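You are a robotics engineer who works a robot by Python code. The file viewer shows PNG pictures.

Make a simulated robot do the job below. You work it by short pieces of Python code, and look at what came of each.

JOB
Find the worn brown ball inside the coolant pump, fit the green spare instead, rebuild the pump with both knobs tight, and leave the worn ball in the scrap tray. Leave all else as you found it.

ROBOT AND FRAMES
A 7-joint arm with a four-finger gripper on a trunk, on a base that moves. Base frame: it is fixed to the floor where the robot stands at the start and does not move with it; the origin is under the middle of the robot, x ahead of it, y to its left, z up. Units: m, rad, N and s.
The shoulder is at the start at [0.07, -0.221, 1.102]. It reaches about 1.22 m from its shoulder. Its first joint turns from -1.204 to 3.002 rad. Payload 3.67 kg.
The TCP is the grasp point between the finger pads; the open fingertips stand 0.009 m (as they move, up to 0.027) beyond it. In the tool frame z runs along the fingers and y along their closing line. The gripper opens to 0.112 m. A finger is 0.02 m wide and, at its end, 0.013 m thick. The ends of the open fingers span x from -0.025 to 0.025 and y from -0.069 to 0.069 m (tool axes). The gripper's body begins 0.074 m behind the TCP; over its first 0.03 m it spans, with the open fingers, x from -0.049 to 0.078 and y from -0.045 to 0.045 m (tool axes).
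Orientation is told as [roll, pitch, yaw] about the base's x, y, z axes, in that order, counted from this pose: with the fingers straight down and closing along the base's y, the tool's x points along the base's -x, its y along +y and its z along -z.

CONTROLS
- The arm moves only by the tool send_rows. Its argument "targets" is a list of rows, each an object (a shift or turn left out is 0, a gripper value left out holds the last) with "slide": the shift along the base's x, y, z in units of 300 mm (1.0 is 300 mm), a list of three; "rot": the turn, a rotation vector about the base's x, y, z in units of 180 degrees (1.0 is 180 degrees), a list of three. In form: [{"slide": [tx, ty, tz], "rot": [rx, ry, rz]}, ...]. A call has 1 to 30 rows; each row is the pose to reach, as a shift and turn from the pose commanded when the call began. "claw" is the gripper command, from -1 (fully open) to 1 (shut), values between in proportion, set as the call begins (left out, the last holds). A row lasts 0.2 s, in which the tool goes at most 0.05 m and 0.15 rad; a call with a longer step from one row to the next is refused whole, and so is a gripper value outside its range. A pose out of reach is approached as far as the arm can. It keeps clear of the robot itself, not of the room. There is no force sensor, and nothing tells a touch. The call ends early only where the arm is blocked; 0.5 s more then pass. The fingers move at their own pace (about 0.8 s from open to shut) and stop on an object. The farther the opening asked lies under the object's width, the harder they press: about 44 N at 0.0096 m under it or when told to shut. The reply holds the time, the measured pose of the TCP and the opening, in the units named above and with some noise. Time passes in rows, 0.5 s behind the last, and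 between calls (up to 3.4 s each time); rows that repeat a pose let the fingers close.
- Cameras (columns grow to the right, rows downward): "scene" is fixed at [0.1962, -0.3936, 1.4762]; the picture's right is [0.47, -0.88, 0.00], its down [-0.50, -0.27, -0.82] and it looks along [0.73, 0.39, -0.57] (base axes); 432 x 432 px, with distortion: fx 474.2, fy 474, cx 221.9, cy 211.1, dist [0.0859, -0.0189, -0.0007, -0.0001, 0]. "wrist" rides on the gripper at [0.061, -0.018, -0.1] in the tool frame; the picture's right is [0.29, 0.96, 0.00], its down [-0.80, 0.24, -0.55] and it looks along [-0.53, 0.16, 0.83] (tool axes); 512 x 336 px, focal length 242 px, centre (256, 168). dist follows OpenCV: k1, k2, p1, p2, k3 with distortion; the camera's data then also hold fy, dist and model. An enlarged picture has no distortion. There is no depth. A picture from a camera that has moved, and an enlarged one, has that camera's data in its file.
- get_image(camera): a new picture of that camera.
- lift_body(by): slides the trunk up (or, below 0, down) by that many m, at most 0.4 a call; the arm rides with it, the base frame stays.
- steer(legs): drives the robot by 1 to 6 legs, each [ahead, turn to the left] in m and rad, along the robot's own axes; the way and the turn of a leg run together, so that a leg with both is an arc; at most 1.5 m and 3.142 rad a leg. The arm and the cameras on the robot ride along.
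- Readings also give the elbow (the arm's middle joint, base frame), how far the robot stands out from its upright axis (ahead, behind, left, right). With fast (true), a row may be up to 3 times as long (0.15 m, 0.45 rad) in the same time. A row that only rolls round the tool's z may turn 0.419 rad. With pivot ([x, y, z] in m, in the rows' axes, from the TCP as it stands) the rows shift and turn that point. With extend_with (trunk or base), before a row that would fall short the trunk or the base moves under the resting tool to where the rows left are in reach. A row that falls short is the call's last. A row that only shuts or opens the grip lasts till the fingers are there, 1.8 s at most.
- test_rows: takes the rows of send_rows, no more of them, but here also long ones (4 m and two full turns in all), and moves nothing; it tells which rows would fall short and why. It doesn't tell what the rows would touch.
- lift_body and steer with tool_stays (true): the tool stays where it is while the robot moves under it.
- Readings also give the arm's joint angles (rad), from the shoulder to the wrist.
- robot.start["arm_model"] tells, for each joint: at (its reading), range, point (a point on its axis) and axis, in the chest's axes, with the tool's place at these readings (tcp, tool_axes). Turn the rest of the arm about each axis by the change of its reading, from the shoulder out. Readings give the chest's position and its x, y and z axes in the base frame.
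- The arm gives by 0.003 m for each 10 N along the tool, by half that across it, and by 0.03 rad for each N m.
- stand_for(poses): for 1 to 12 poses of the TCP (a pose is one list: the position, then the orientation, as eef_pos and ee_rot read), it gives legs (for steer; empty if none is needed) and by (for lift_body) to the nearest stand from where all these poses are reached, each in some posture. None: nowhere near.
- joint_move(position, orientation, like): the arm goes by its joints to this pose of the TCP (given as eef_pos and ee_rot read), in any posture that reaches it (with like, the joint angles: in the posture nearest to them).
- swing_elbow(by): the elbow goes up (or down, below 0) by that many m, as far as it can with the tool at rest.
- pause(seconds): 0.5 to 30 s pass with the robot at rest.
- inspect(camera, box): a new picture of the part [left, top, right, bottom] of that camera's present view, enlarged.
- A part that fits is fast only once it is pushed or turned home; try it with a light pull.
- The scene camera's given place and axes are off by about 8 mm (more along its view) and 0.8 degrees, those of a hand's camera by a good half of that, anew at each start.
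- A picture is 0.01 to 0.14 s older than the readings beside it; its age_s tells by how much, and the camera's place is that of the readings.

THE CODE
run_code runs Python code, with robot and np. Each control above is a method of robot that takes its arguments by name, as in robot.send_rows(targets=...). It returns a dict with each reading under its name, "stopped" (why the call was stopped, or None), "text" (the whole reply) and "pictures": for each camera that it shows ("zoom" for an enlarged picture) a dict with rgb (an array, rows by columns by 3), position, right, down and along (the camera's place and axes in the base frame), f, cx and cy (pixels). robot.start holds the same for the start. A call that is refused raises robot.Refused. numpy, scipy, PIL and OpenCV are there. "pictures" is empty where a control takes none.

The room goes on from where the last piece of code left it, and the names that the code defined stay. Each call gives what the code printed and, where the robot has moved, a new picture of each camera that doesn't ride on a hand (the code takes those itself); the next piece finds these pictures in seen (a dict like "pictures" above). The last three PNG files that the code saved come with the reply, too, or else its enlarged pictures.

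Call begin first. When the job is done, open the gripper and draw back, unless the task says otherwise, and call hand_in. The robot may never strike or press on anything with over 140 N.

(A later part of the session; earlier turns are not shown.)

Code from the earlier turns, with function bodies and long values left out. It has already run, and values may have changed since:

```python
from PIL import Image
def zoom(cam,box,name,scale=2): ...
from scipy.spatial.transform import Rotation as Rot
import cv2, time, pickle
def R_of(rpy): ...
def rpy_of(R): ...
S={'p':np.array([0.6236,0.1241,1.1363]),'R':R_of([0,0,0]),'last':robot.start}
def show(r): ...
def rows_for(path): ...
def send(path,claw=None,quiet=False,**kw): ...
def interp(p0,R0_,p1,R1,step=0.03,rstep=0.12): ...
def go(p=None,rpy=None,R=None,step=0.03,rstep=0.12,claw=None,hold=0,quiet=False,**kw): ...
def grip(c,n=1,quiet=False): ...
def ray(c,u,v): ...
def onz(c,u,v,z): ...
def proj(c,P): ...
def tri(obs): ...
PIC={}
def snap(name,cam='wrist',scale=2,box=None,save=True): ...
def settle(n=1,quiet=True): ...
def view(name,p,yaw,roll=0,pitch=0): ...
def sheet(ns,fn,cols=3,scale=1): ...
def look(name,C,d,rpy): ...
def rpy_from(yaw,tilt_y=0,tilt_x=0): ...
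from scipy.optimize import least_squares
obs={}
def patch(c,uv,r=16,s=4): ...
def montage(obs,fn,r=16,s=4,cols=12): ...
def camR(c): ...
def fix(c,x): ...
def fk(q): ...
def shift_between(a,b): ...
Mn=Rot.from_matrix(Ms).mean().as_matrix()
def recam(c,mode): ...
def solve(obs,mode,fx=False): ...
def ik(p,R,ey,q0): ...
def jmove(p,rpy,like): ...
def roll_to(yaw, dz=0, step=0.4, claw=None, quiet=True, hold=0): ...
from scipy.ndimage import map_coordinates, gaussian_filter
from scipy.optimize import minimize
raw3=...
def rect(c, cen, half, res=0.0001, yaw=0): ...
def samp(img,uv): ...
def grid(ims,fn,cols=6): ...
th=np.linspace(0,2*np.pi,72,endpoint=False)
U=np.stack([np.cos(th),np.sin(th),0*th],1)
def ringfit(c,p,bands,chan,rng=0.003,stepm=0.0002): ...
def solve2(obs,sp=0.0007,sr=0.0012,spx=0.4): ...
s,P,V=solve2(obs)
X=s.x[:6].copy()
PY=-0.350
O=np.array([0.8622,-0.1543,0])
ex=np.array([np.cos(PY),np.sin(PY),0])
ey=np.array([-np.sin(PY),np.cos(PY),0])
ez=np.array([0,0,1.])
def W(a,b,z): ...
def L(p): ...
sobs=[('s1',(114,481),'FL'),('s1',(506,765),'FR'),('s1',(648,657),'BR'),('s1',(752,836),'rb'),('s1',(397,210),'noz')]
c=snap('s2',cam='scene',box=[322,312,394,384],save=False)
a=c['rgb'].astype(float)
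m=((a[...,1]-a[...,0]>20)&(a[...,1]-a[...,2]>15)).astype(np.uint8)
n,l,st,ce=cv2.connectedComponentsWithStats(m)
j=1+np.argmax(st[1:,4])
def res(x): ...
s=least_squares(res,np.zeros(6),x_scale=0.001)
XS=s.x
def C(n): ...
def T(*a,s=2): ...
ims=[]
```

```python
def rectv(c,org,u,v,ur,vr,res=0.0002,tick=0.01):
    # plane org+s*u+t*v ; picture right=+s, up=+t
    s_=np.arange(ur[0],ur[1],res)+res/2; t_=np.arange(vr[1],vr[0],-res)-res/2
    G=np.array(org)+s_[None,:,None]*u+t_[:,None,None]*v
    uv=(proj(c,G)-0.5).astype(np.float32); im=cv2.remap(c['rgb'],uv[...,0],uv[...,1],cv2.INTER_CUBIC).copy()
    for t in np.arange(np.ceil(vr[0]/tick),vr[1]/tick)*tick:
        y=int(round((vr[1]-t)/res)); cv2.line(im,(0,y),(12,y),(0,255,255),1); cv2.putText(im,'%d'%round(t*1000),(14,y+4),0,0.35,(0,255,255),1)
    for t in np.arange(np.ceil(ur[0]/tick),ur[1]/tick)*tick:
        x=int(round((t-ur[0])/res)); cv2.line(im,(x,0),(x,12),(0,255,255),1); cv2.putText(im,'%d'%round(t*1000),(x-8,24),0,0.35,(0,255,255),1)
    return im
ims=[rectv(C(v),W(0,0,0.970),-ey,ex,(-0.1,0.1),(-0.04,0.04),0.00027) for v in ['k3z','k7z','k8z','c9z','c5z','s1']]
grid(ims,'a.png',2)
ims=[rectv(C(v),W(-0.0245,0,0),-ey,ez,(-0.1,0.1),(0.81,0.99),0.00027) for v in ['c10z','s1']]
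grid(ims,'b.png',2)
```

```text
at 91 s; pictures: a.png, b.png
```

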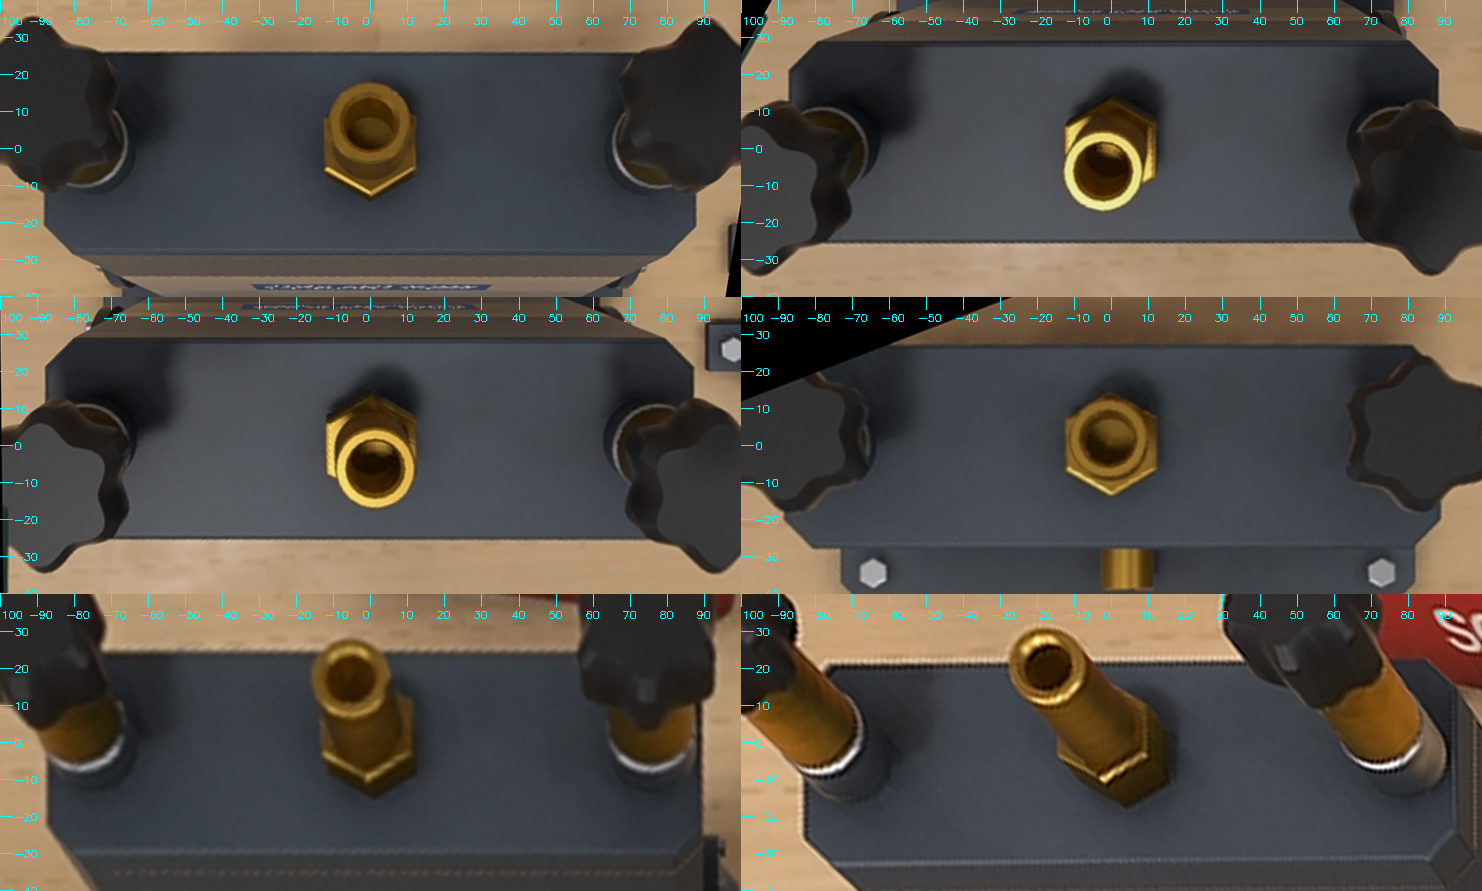

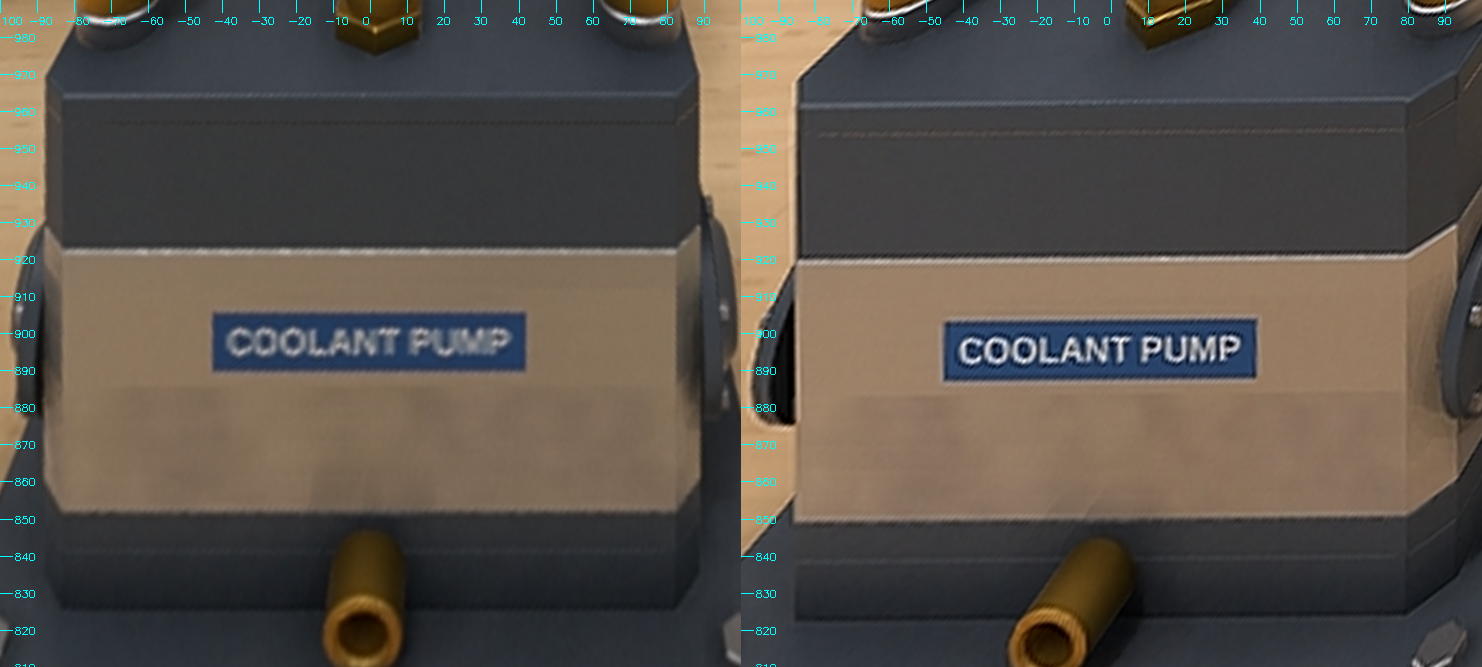

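```python
def repose(p=None,yaw=None,ey_=-0.1):
    p=S['p'] if p is None else np.array(p,float); yaw=S['yaw'] if yaw is None else yaw
    q0=np.array(S['last']['joint angles']); q0[6]=np.clip(-0.1-yaw,-2.9,2.9)
    q,e,el=ik(p,R_of([0,0,yaw]),ey_,q0); assert e<0.002,(q,e)
    S['yaw']=yaw; return jmove(p,[0,0,(yaw+np.pi)%(2*np.pi)-np.pi],q)
repose([0.80,-0.16,1.10],-0.47+0.96) # closing line across the scene camera's view
gaps=[]
for i,cl in enumerate([-1,-0.3,0.0,0.4,0.6,1]):
    r=grip(cl,1,True); r=settle(2); gaps.append(r['finger_gap']); print(cl,r['finger_gap'],r['eef_pos'])
    snap('f%d'%i,save=False)
    uv=proj(fix(robot.start['pictures']['scene'],XS),S['p']); snap('fs%d'%i,cam='scene',box=[uv[0]-55,uv[1]-70,uv[0]+55,uv[1]+40],save=False)
grip(-0.1)
# draw tool-frame marks
def toolpt(c,q):
    # c: corrected wrist pic; q in tool frame -> world using the camera's own pose
    Rn=Mn@Rot.from_rotvec(X[3:]).as_matrix(); t=TN+Mn@X[:3]
    Rt=camR(c)@Rn.T; return c['position']+Rt@(np.array(q)-t)
TN=np.array([0.061,-0.018,-0.1])
ims=[]
for i in range(6):
    c=C('f%d'%i); im=cv2.resize(c['rgb'],None,fx=1.5,fy=1.5,interpolation=cv2.INTER_CUBIC)
    for sy in(-1,1):
      for x in (0.025,-0.025):
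        for z in (0,0.01,0.02,0.03):
            uv=proj(c,toolpt(c,[x,sy*gaps[i]/2,z]))*1.5; cv2.circle(im,tuple(int(round(v)) for v in uv),2,(255,0,0),-1)
    ims.append(im)
grid(ims,'a.png',2)
sheet(['fs%d'%i for i in range(6)],'b.png')
```

```text
t 93.3 pos [0.7994, -0.1592, 1.0999] rot [0.002, 0.002, 0.491] gap 0.112 q [2.601, -0.218, -0.119, 1.553, 0.283, -1.079, -0.618] stop None
elbow [0.3621, -0.1137, 1.5184]
-1 0.112 [0.7996, -0.1591, 1.0997]
-0.3 0.0727 [0.7982, -0.1607, 1.0994]
0.0 0.0558 [0.7984, -0.1612, 1.0999]
0.4 0.0343 [0.7986, -0.1615, 1.0996]
0.6 0.0221 [0.7998, -0.1598, 1.1014]
1 0.0 [0.8, -0.1601, 1.1012]
t 101.0 pos [0.7999, -0.1595, 1.1018] rot [0.003, 0.001, 0.489] gap 0.0615 q [2.599, -0.216, -0.119, 1.553, 0.281, -1.079, -0.616] stop None
at 101 s; pictures: scene, a.png, b.png
```

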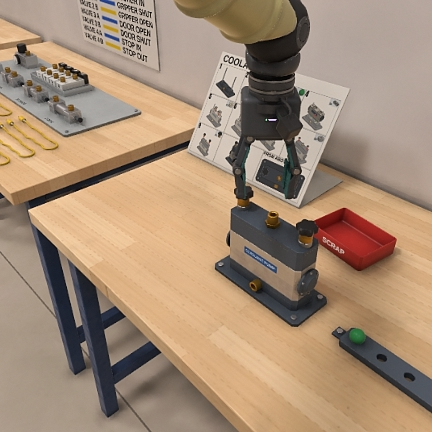

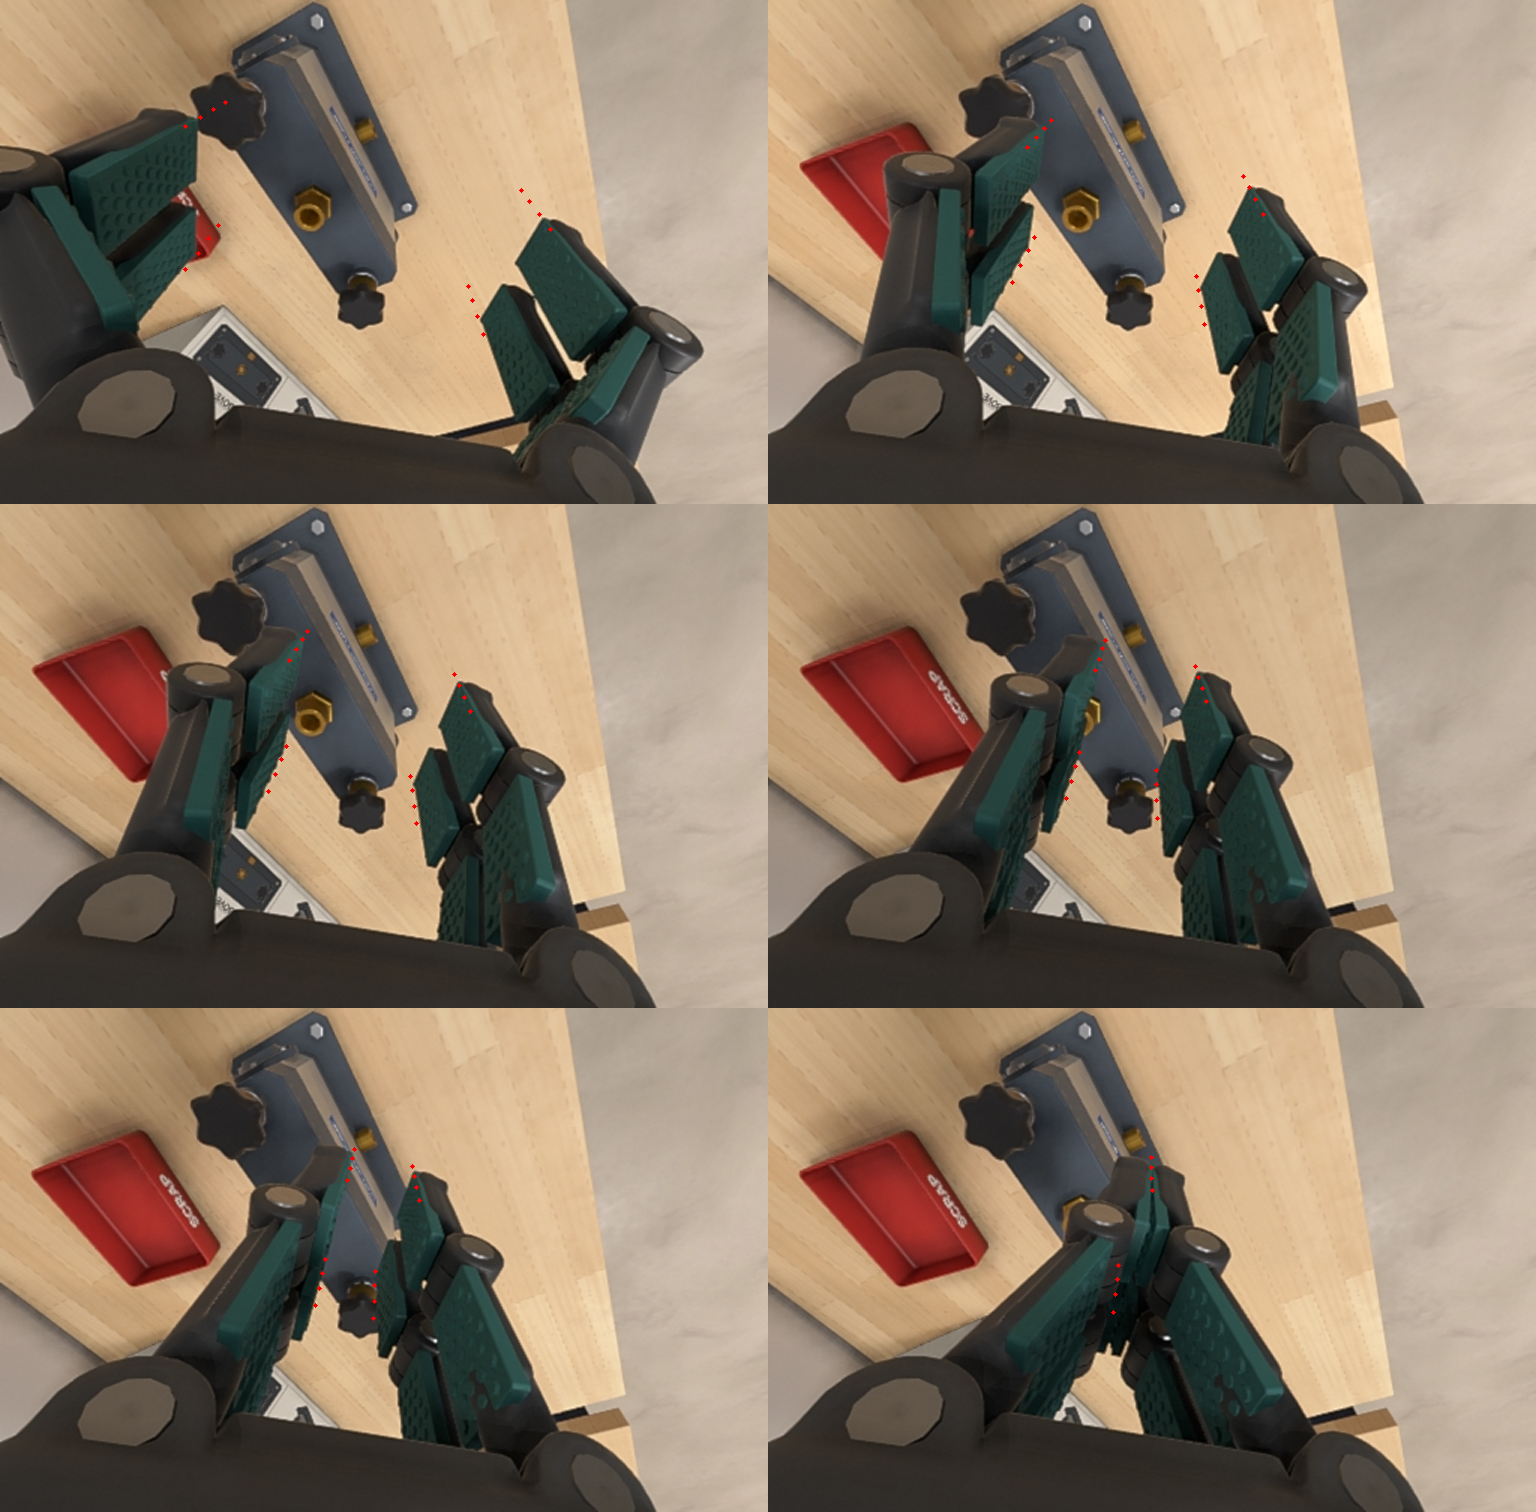

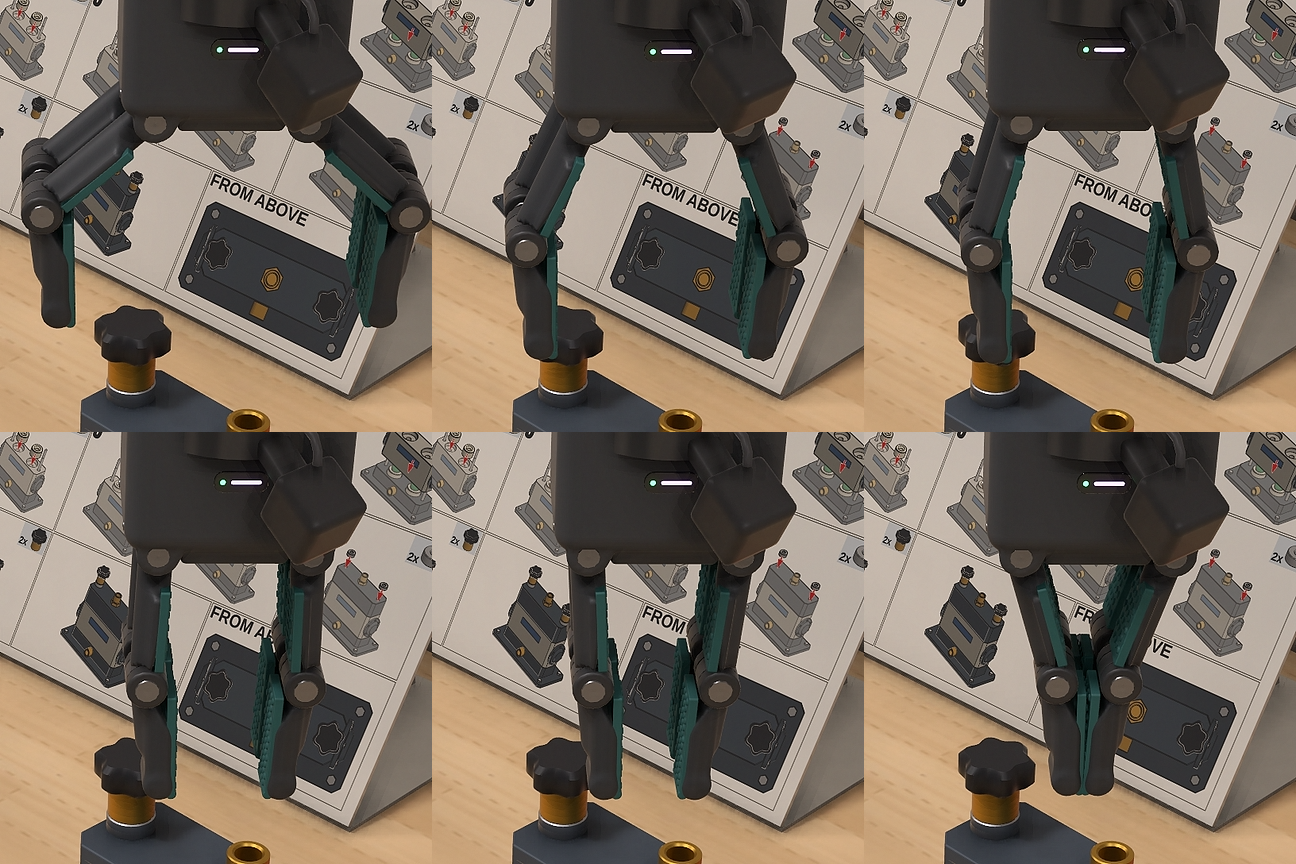

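```python
KL=W(0,0.075,0);KR=W(0,-0.075,0)
BOXL=[208,165,280,237];BOXR=[270,200,342,272]
repose([0.78,-0.10,1.16],PY)
snap('refL',cam='scene',box=BOXL,save=False);snap('refR',cam='scene',box=BOXR,save=False);snap('refP',cam='scene',box=[205,175,355,335],save=False)
def cl(gap): return 1-gap/0.056
grip(cl(0.056),quiet=True)
go(KL+[0,0,1.08],quiet=True); go(KL+[0,0,1.045],step=0.015,hold=2)
def toolview(name,z,half=0.032,res=0.000125,circles=(0.0165,),xy=(0,0)):
    c=C(name); Rn=Mn@Rot.from_rotvec(X[3:]).as_matrix(); Rt=camR(c)@Rn.T
    cen=toolpt(c,[xy[0],xy[1],z]); u=-Rt[:,1]; v=-Rt[:,0]
    im=rectv(c,cen,u,v,(-half,half),(-half,half),res); n=im.shape[0]//2
    cv2.drawMarker(im,(n,n),(255,0,0),0,30,1)
    for r in circles: cv2.circle(im,(n,n),int(round(r/res)),(0,255,255),1)
    return im
snap('g0',box=[176,80,336,185],save=False); snap('g0s',cam='scene',box=BOXL,save=False)
grid([toolview('g0',1.045-1.007),PIC['g0s']['rgb'],PIC['refL']['rgb'],PIC['refR']['rgb']],'a.png',2)
```

```text
t 103.1 pos [0.78, -0.0993, 1.16] rot [-0.001, -0.002, -0.353] gap 0.062 q [2.688, -0.234, -0.024, 1.531, 0.241, -1.159, 0.34] stop None
elbow [0.3248, -0.1022, 1.5393]
t 106.2 pos [0.887, -0.084, 1.0445] rot [0.001, -0.003, -0.355] gap 0.0562 q [2.393, -0.201, 0.002, 1.286, 0.162, -1.101, 0.419] stop None
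at 106 s; pictures: scene, a.png
```

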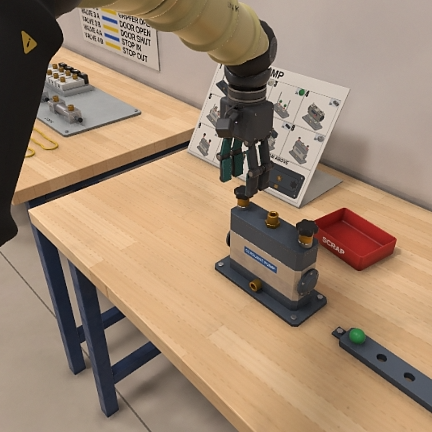

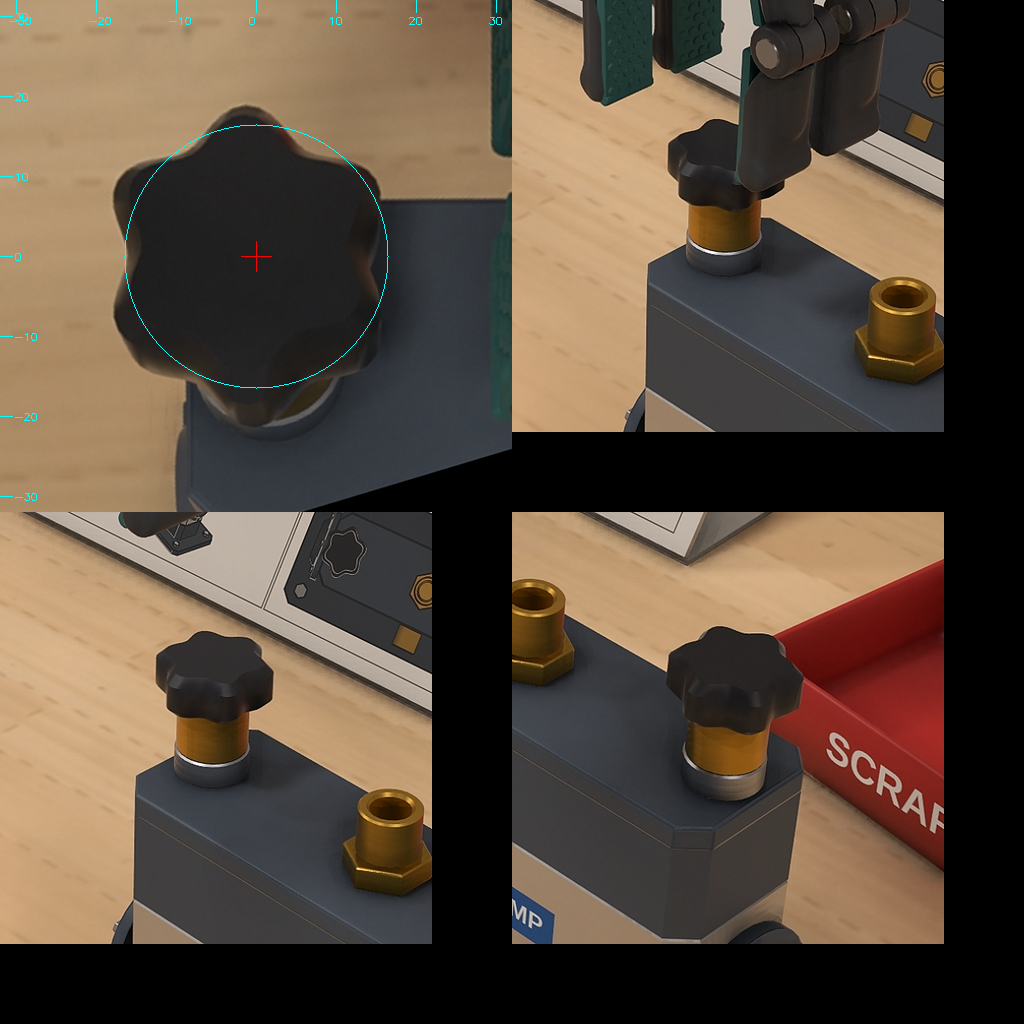

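```python
ZK=1.012
go(KL+[0,0,ZK],step=0.008,hold=2)
ims=[]
for i,a in enumerate([0,120,-120]):
    roll_to(PY+np.radians(a),hold=2); r=settle(2); show(r)
    snap('g%d'%i,box=[166,100,346,218],save=False); ims.append(toolview('g%d'%i,ZK-1.007,circles=(0.019,)))
grid(ims,'a.png',3)
```

```text
t 107.7 pos [0.8857, -0.0845, 1.0119] rot [0.001, -0.003, -0.355] gap 0.0562 q [2.365, -0.202, 0.002, 1.309, 0.164, -1.049, 0.417] stop None
t 108.9 pos [0.8858, -0.0845, 1.012] rot [0.001, -0.003, -0.355] gap 0.0562 q [2.365, -0.202, 0.002, 1.309, 0.164, -1.049, 0.417] stop None
t 111.1 pos [0.8877, -0.0829, 1.0124] rot [-0.002, 0.001, 1.746] gap 0.0562 q [2.297, 0.099, 0.436, 1.304, -0.436, -1.101, -1.306] stop None
t 114.8 pos [0.8887, -0.0827, 1.0116] rot [-0.001, 0.002, -2.441] gap 0.0562 q [2.358, -0.281, -0.11, 1.302, 0.319, -1.075, 2.407] stop None
at 115 s; pictures: scene, a.png
```

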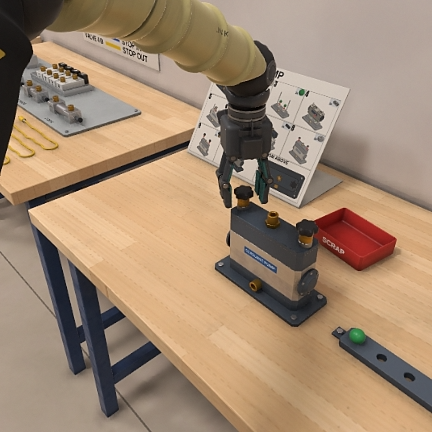

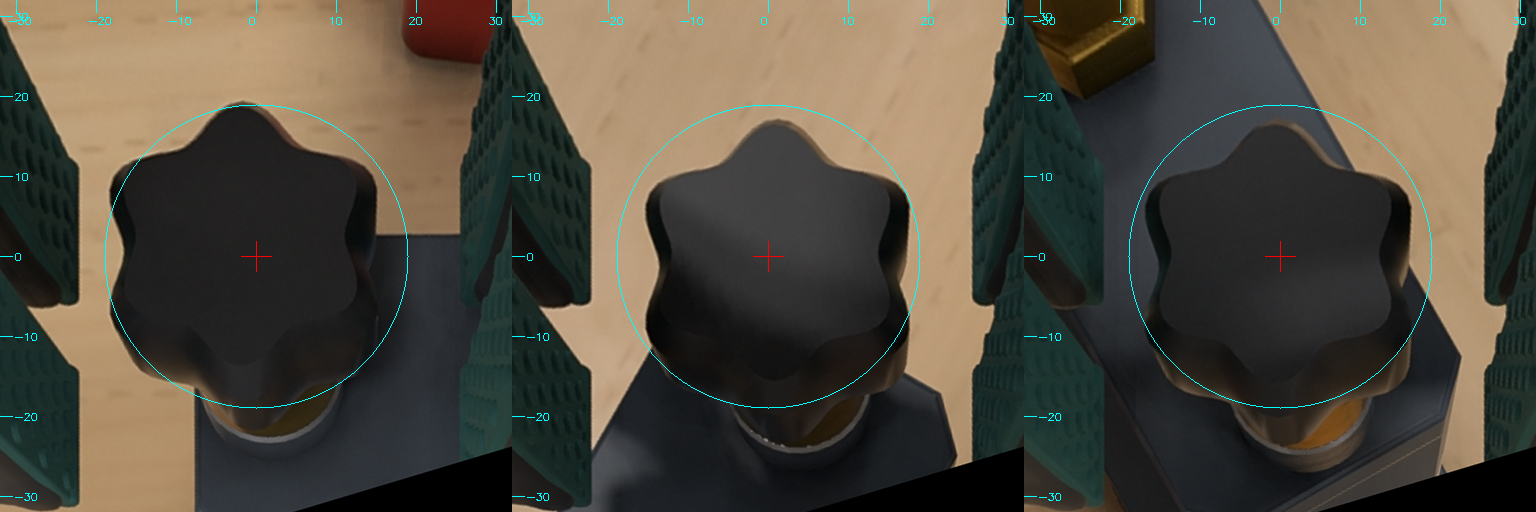

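```python
r=grip(1); r=settle(2,False)
def kview(n='t'):
    snap(n,box=[166,100,346,218],save=False); return toolview(n,ZK-1.007,circles=(0.019,))
ims=[kview()]
for a in (-100,-80,-60):
    r=roll_to(PY+np.radians(a),step=0.07,hold=1); show(r); print(np.degrees(r['ee_rot'][2]-PY)); ims.append(kview())
ims.append(snap('t2',cam='scene',box=BOXL,save=False)['rgb'])
grid(ims,'a.png',3)
```

```text
t 115.8 pos [0.8872, -0.0844, 1.0126] rot [-0.001, 0.004, -2.441] gap 0.0351 q [2.36, -0.281, -0.112, 1.304, 0.319, -1.077, 2.407] stop None
t 116.3 pos [0.8872, -0.0844, 1.0126] rot [-0.001, 0.004, -2.441] gap 0.0351 q [2.36, -0.281, -0.112, 1.304, 0.319, -1.077, 2.407] stop None
t 117.7 pos [0.8876, -0.0847, 1.0127] rot [-0.002, 0.001, -2.102] gap 0.0351 q [2.363, -0.195, 0.009, 1.302, 0.155, -1.056, 2.168] stop None
-100.38220570692022
t 118.9 pos [0.8875, -0.0848, 1.0121] rot [-0.002, 0.002, -1.753] gap 0.0351 q [2.361, -0.148, 0.075, 1.3, 0.061, -1.052, 1.88] stop None
-80.3859786568545
t 120.3 pos [0.888, -0.0848, 1.0122] rot [-0.001, 0.001, -1.4] gap 0.0351 q [2.353, -0.093, 0.152, 1.299, -0.049, -1.054, 1.595] stop None
-60.16056848873643
at 120 s; pictures: scene, a.png
```

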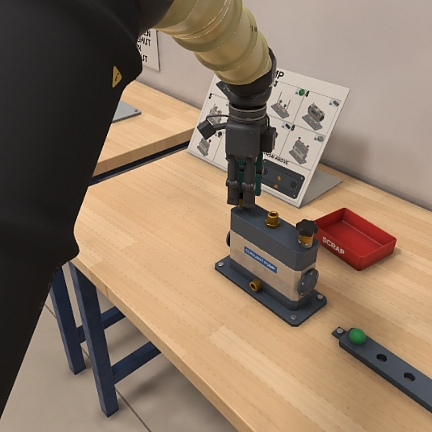

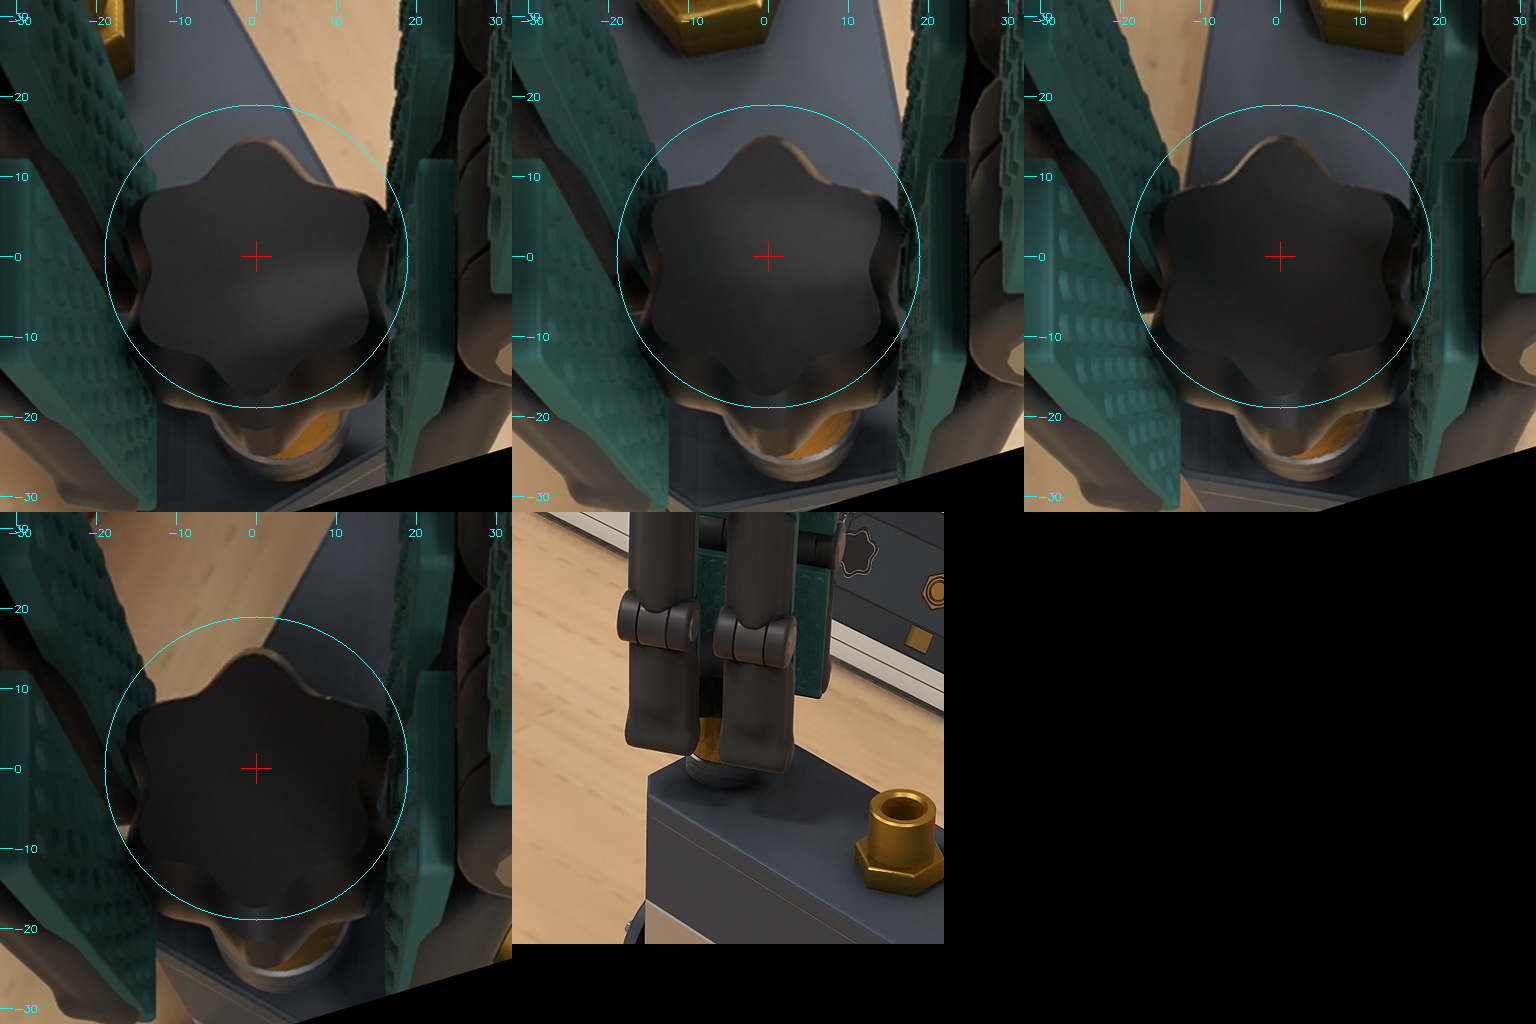

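```python
ims=[]
for a in (60,180):
    r=roll_to(PY+np.radians(a),dz=0.0007,step=0.12,hold=1); show(r); ims.append(kview())
grip(cl(0.056)); 
ims.append(kview())
roll_to(PY+np.radians(60),hold=1)
c=snap('t2',cam='scene',box=BOXL,save=False); ims.append(c['rgb']); ims.append(PIC['refL']['rgb'])
grid(ims,'a.png',3)
```

```text
t 124.3 pos [0.8898, -0.0829, 1.0143] rot [-0.003, -0.002, 0.693] gap 0.0351 q [2.248, 0.183, 0.579, 1.297, -0.609, -1.155, -0.154] stop None
t 128.2 pos [0.8875, -0.0837, 1.014] rot [-0.002, -0.001, 2.79] gap 0.0351 q [2.091, 0.347, 0.935, 1.302, -0.963, -1.326, -2.073] stop None
t 128.9 pos [0.8888, -0.0847, 1.012] rot [-0.002, -0.001, 2.792] gap 0.056 q [2.091, 0.347, 0.934, 1.302, -0.963, -1.326, -2.075] stop None
at 131 s; pictures: scene, a.png
```

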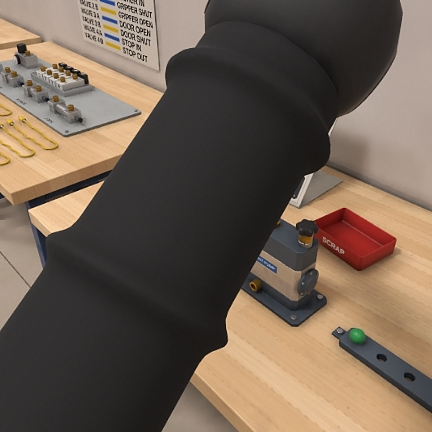

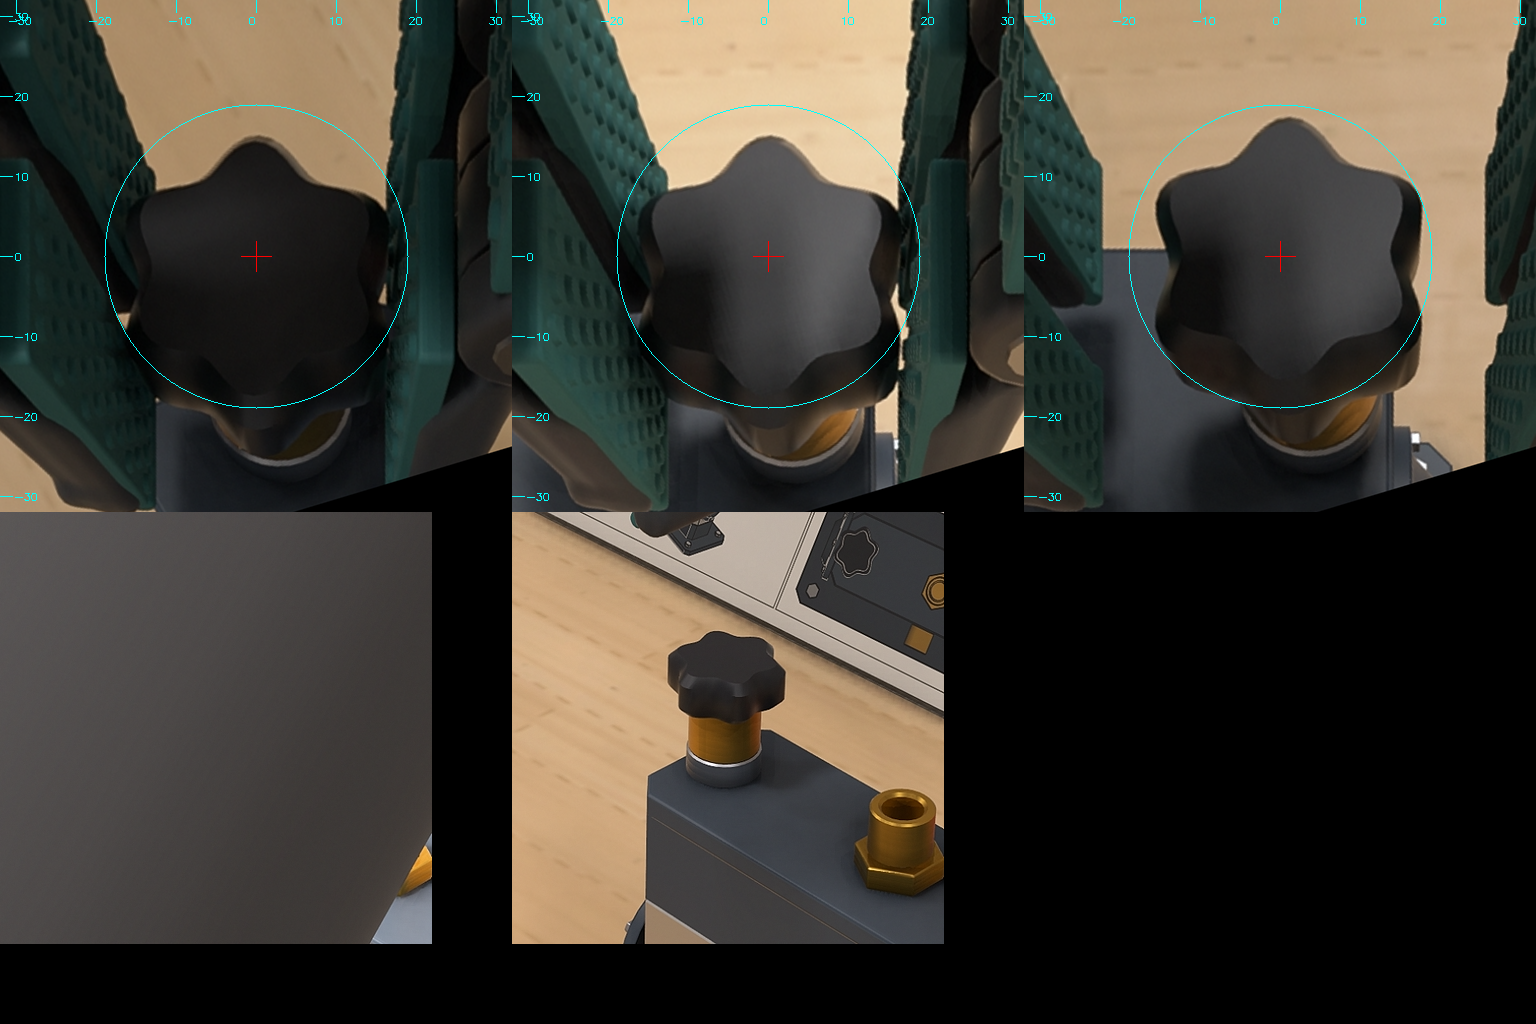

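```python
roll_to(PY+np.radians(-120),hold=1); show(S['last']); print(S['last']['elbow'])
c=snap('t2',cam='scene',box=BOXL,save=False)
def up(im,s=2): return cv2.resize(im,None,fx=s,fy=s,interpolation=cv2.INTER_CUBIC)
grid([up(c['rgb'][80:320,110:320],3),up(PIC['refL']['rgb'][80:320,110:320],3)],'a.png',3)
```

```text
t 133.4 pos [0.8873, -0.0838, 1.0139] rot [-0.003, 0.003, -2.443] gap 0.056 q [2.365, -0.241, -0.052, 1.304, 0.244, -1.065, 2.456] stop None
[0.4538, -0.1008, 1.4347]
at 133 s; pictures: scene, a.png
```

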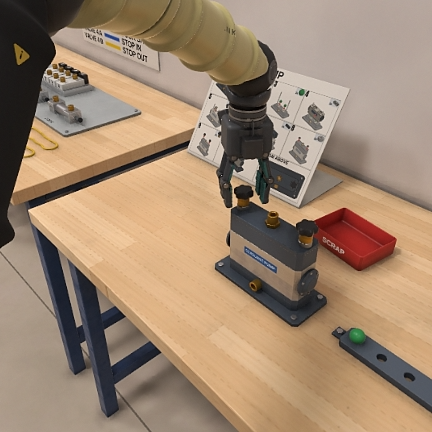

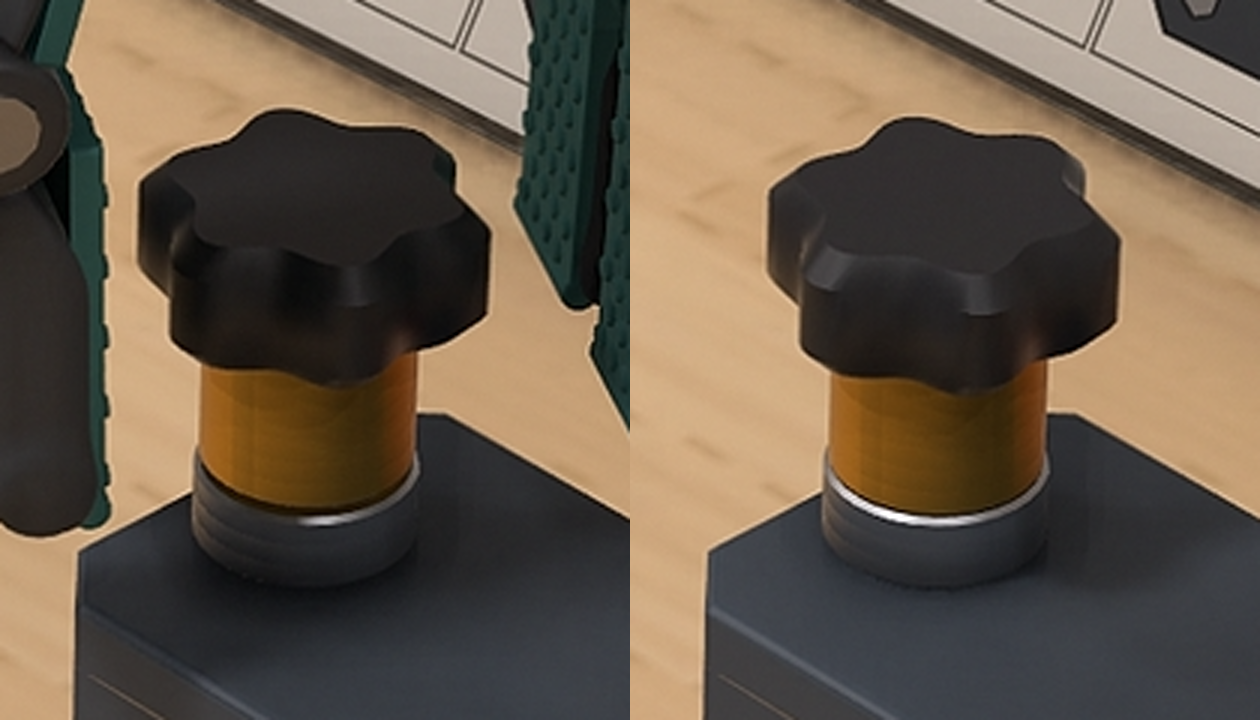

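```python
def gray(im): return cv2.cvtColor(im,cv2.COLOR_RGB2GRAY).astype(np.float32)
def subpk(m):
    _,mx,_,(x,y)=cv2.minMaxLoc(m); 
    f=lambda a,b,c:0.5*(a-c)/(a-2*b+c)
    dx=f(*m[y,x-1:x+2]) if 0<x<m.shape[1]-1 else 0; dy=f(*m[y-1:y+2,x]) if 0<y<m.shape[0]-1 else 0
    return x+dx,y+dy,mx
def match(a,b,box,mx=10,my=40):
    x0,y0,x1,y1=box; t=gray(a)[y0:y1,x0:x1]; A=gray(b)[max(0,y0-my):y1+my,max(0,x0-mx):x1+mx]
    x,y,s=subpk(cv2.matchTemplate(A,t,cv2.TM_CCOEFF_NORMED)); return x-min(mx,x0),y-min(my,y0),s
def rise(side,n='t2'):
    c=snap(n,cam='scene',box=BOXL if side=='L' else BOXR,save=False)
    box=(150,112,270,165) if side=='L' else (150,108,260,165)
    dx,dy,s=match(PIC['ref'+side]['rgb'],c['rgb'],box,my=60)
    K=KL if side=='L' else KR; cc=C(n); k=(proj(cc,K+[0,0,1.017])-proj(cc,K+[0,0,1.007]))/10
    print('rise %.2f mm (dx %.1f, score %.2f)'%(dy/k[1],dx,s)); return dy/k[1]
rise('L')
PITCH=0.00125
def pulltest(d=0.003):
    a=snap('pa',box=[166,60,346,178],save=False); p=S['p'].copy(); z0=S['last']['eef_pos'][2]
    r=go(p+[0,0,d],step=0.0015,hold=2,quiet=True); b=snap('pb',box=[166,60,346,178],save=False)
    m=match(a['rgb'],b['rgb'],(205,60,275,150),mx=15,my=15)
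    print('pull: dz read %.4f'%(r['eef_pos'][2]-z0),'shift',np.round(m,2)); return p
def unstroke(K,h):
    go(K+[0,0,ZK+h],quiet=True,step=0.005,hold=1); r=grip(1,2,True); g=r['finger_gap']
    r=roll_to(PY+np.pi,dz=PITCH*5/6+0.0005,step=0.14,hold=1); print('gap',g,end=' '); show(r)
    return pulltest()
p=unstroke(KL,0.001)
grid([PIC['pa']['rgb'],PIC['pb']['rgb']],'a.png',2)
```

```text
rise 0.96 mm (dx 0.1, score 0.97)
gap 0.0353 t 143.1 pos [0.887, -0.083, 1.0149] rot [-0.001, 0.001, 2.794] gap 0.0353 q [2.084, 0.353, 0.949, 1.302, -0.979, -1.333, -2.07] stop None
pull: dz read 0.0000 shift [0.82 0.13 0.99]
at 144 s; pictures: scene, a.png
```

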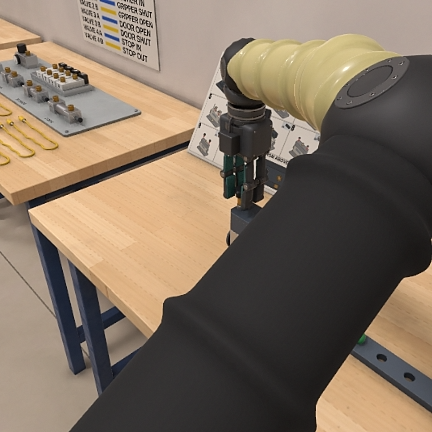

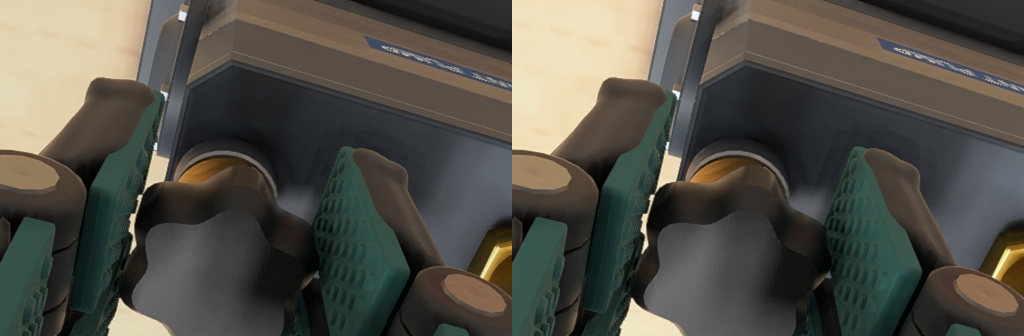

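```python
def pulltest(d=0.003):
    a=snap('pa',box=[166,60,346,178],save=False); p=S['p'].copy(); z0=S['last']['eef_pos'][2]
    r=go(p+[0,0,d],step=0.0015,hold=2,quiet=True); b=snap('pb',box=[166,60,346,178],save=False)
    m=match(a['rgb'],b['rgb'],(205,30,300,140),mx=15,my=15); dz=r['eef_pos'][2]-z0
    print('pull: dz read %.4f'%dz,'shift',np.round(m,2)); return p,(m[1]<-2.0 or dz>0.002)
def relax_back(p):
    go(p,quiet=True,hold=1); grip(cl(0.056),2,True); roll_to(PY+np.radians(-120),hold=1)
NST={'L':2,'R':0}
for i in range(4):
    relax_back(p); h=rise('L')/1000
    p,free=unstroke(KL,h); NST['L']+=1
    if free: break
print(NST,free)
grid([PIC['pa']['rgb'],PIC['pb']['rgb'],PIC['t2']['rgb']],'a.png',3)
```

```text
rise 1.97 mm (dx -0.0, score 0.94)
gap 0.0348 t 158.9 pos [0.8875, -0.0821, 1.0162] rot [0.002, -0.003, 2.791] gap 0.0348 q [2.084, 0.351, 0.951, 1.299, -0.976, -1.34, -2.068] stop None
pull: dz read 0.0000 shift [0.46 0.16 1.  ]
rise 2.99 mm (dx 0.1, score 0.91)
gap 0.0352 t 175.3 pos [0.888, -0.0835, 1.0182] rot [-0.004, 0.0, 2.791] gap 0.0352 q [2.087, 0.353, 0.949, 1.304, -0.976, -1.333, -2.068] stop None
pull: dz read 0.0000 shift [0.41 0.11 1.  ]
rise 4.03 mm (dx 0.2, score 0.89)
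gap 0.0353 t 191.1 pos [0.8885, -0.0839, 1.0174] rot [-0.003, 0.002, 2.796] gap 0.0353 q [2.084, 0.358, 0.96, 1.304, -0.986, -1.339, -2.068] stop None
pull: dz read 0.0040 shift [-0.75 -3.43  0.99]
{'L': 5, 'R': 0} True
at 192 s; pictures: scene, a.png
```

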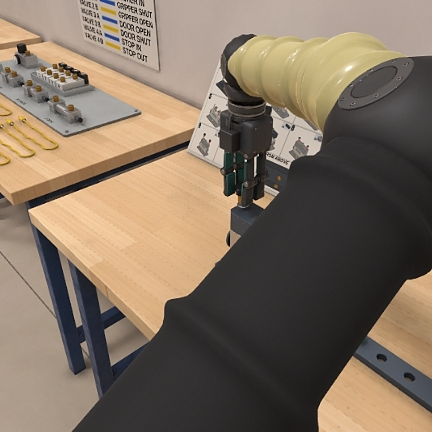

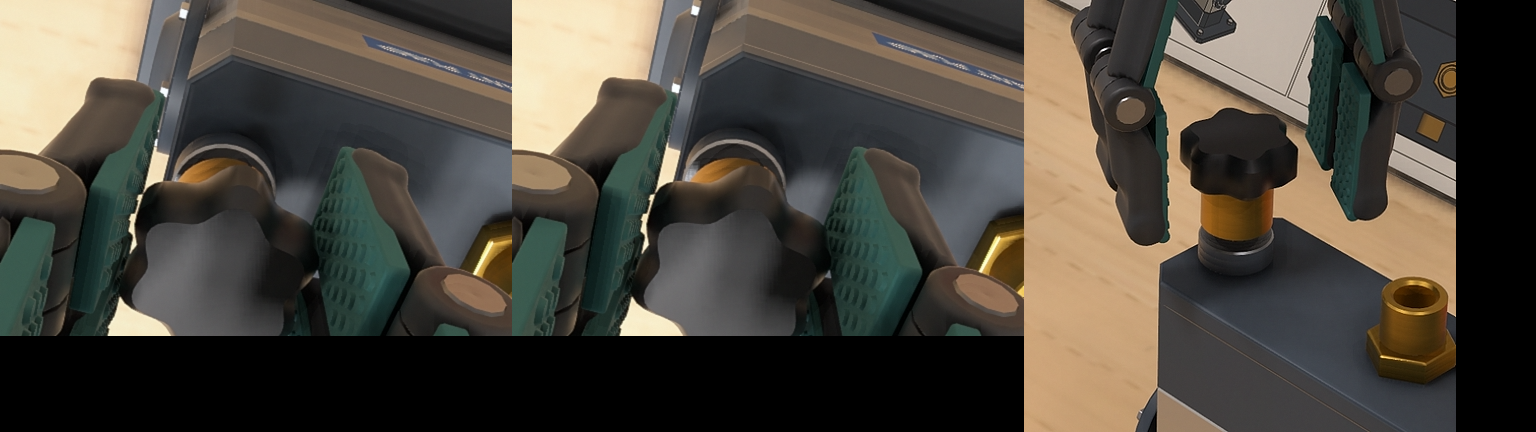

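```python
print(S['p'])
r=go(KL+[0,0,1.035],step=0.003,hold=1); a=snap('l1',box=[166,60,346,178],save=False)
r=go(KL+[0,0,1.065],step=0.005,hold=1); b=snap('l2',box=[166,60,346,178],save=False)
roll_to(PY,step=0.14,hold=1)
repose(ey_=-0.08)
c=snap('l3',cam='scene',box=[208,140,280,212],save=False); d=snap('l4',cam='scene',box=BOXL,save=False)
grid([a['rgb'],b['rgb'],c['rgb'],d['rgb']],'a.png',2)
```

```text
[ 0.8879 -0.0838  1.0206]
t 193.3 pos [0.8877, -0.084, 1.0346] rot [-0.002, -0.001, 2.791] gap 0.0353 q [2.1, 0.353, 0.962, 1.29, -0.972, -1.363, -2.072] stop None
t 194.9 pos [0.8876, -0.0843, 1.0641] rot [-0.002, -0.001, 2.791] gap 0.0353 q [2.119, 0.353, 0.983, 1.271, -0.963, -1.403, -2.08] stop None
t 202.4 pos [0.8884, -0.0844, 1.0639] rot [0.0, -0.005, -0.352] gap 0.0353 q [2.405, -0.274, -0.108, 1.267, 0.298, -1.152, 0.333] stop None
elbow [0.4343, -0.0852, 1.4459]
at 202 s; pictures: scene, a.png
```

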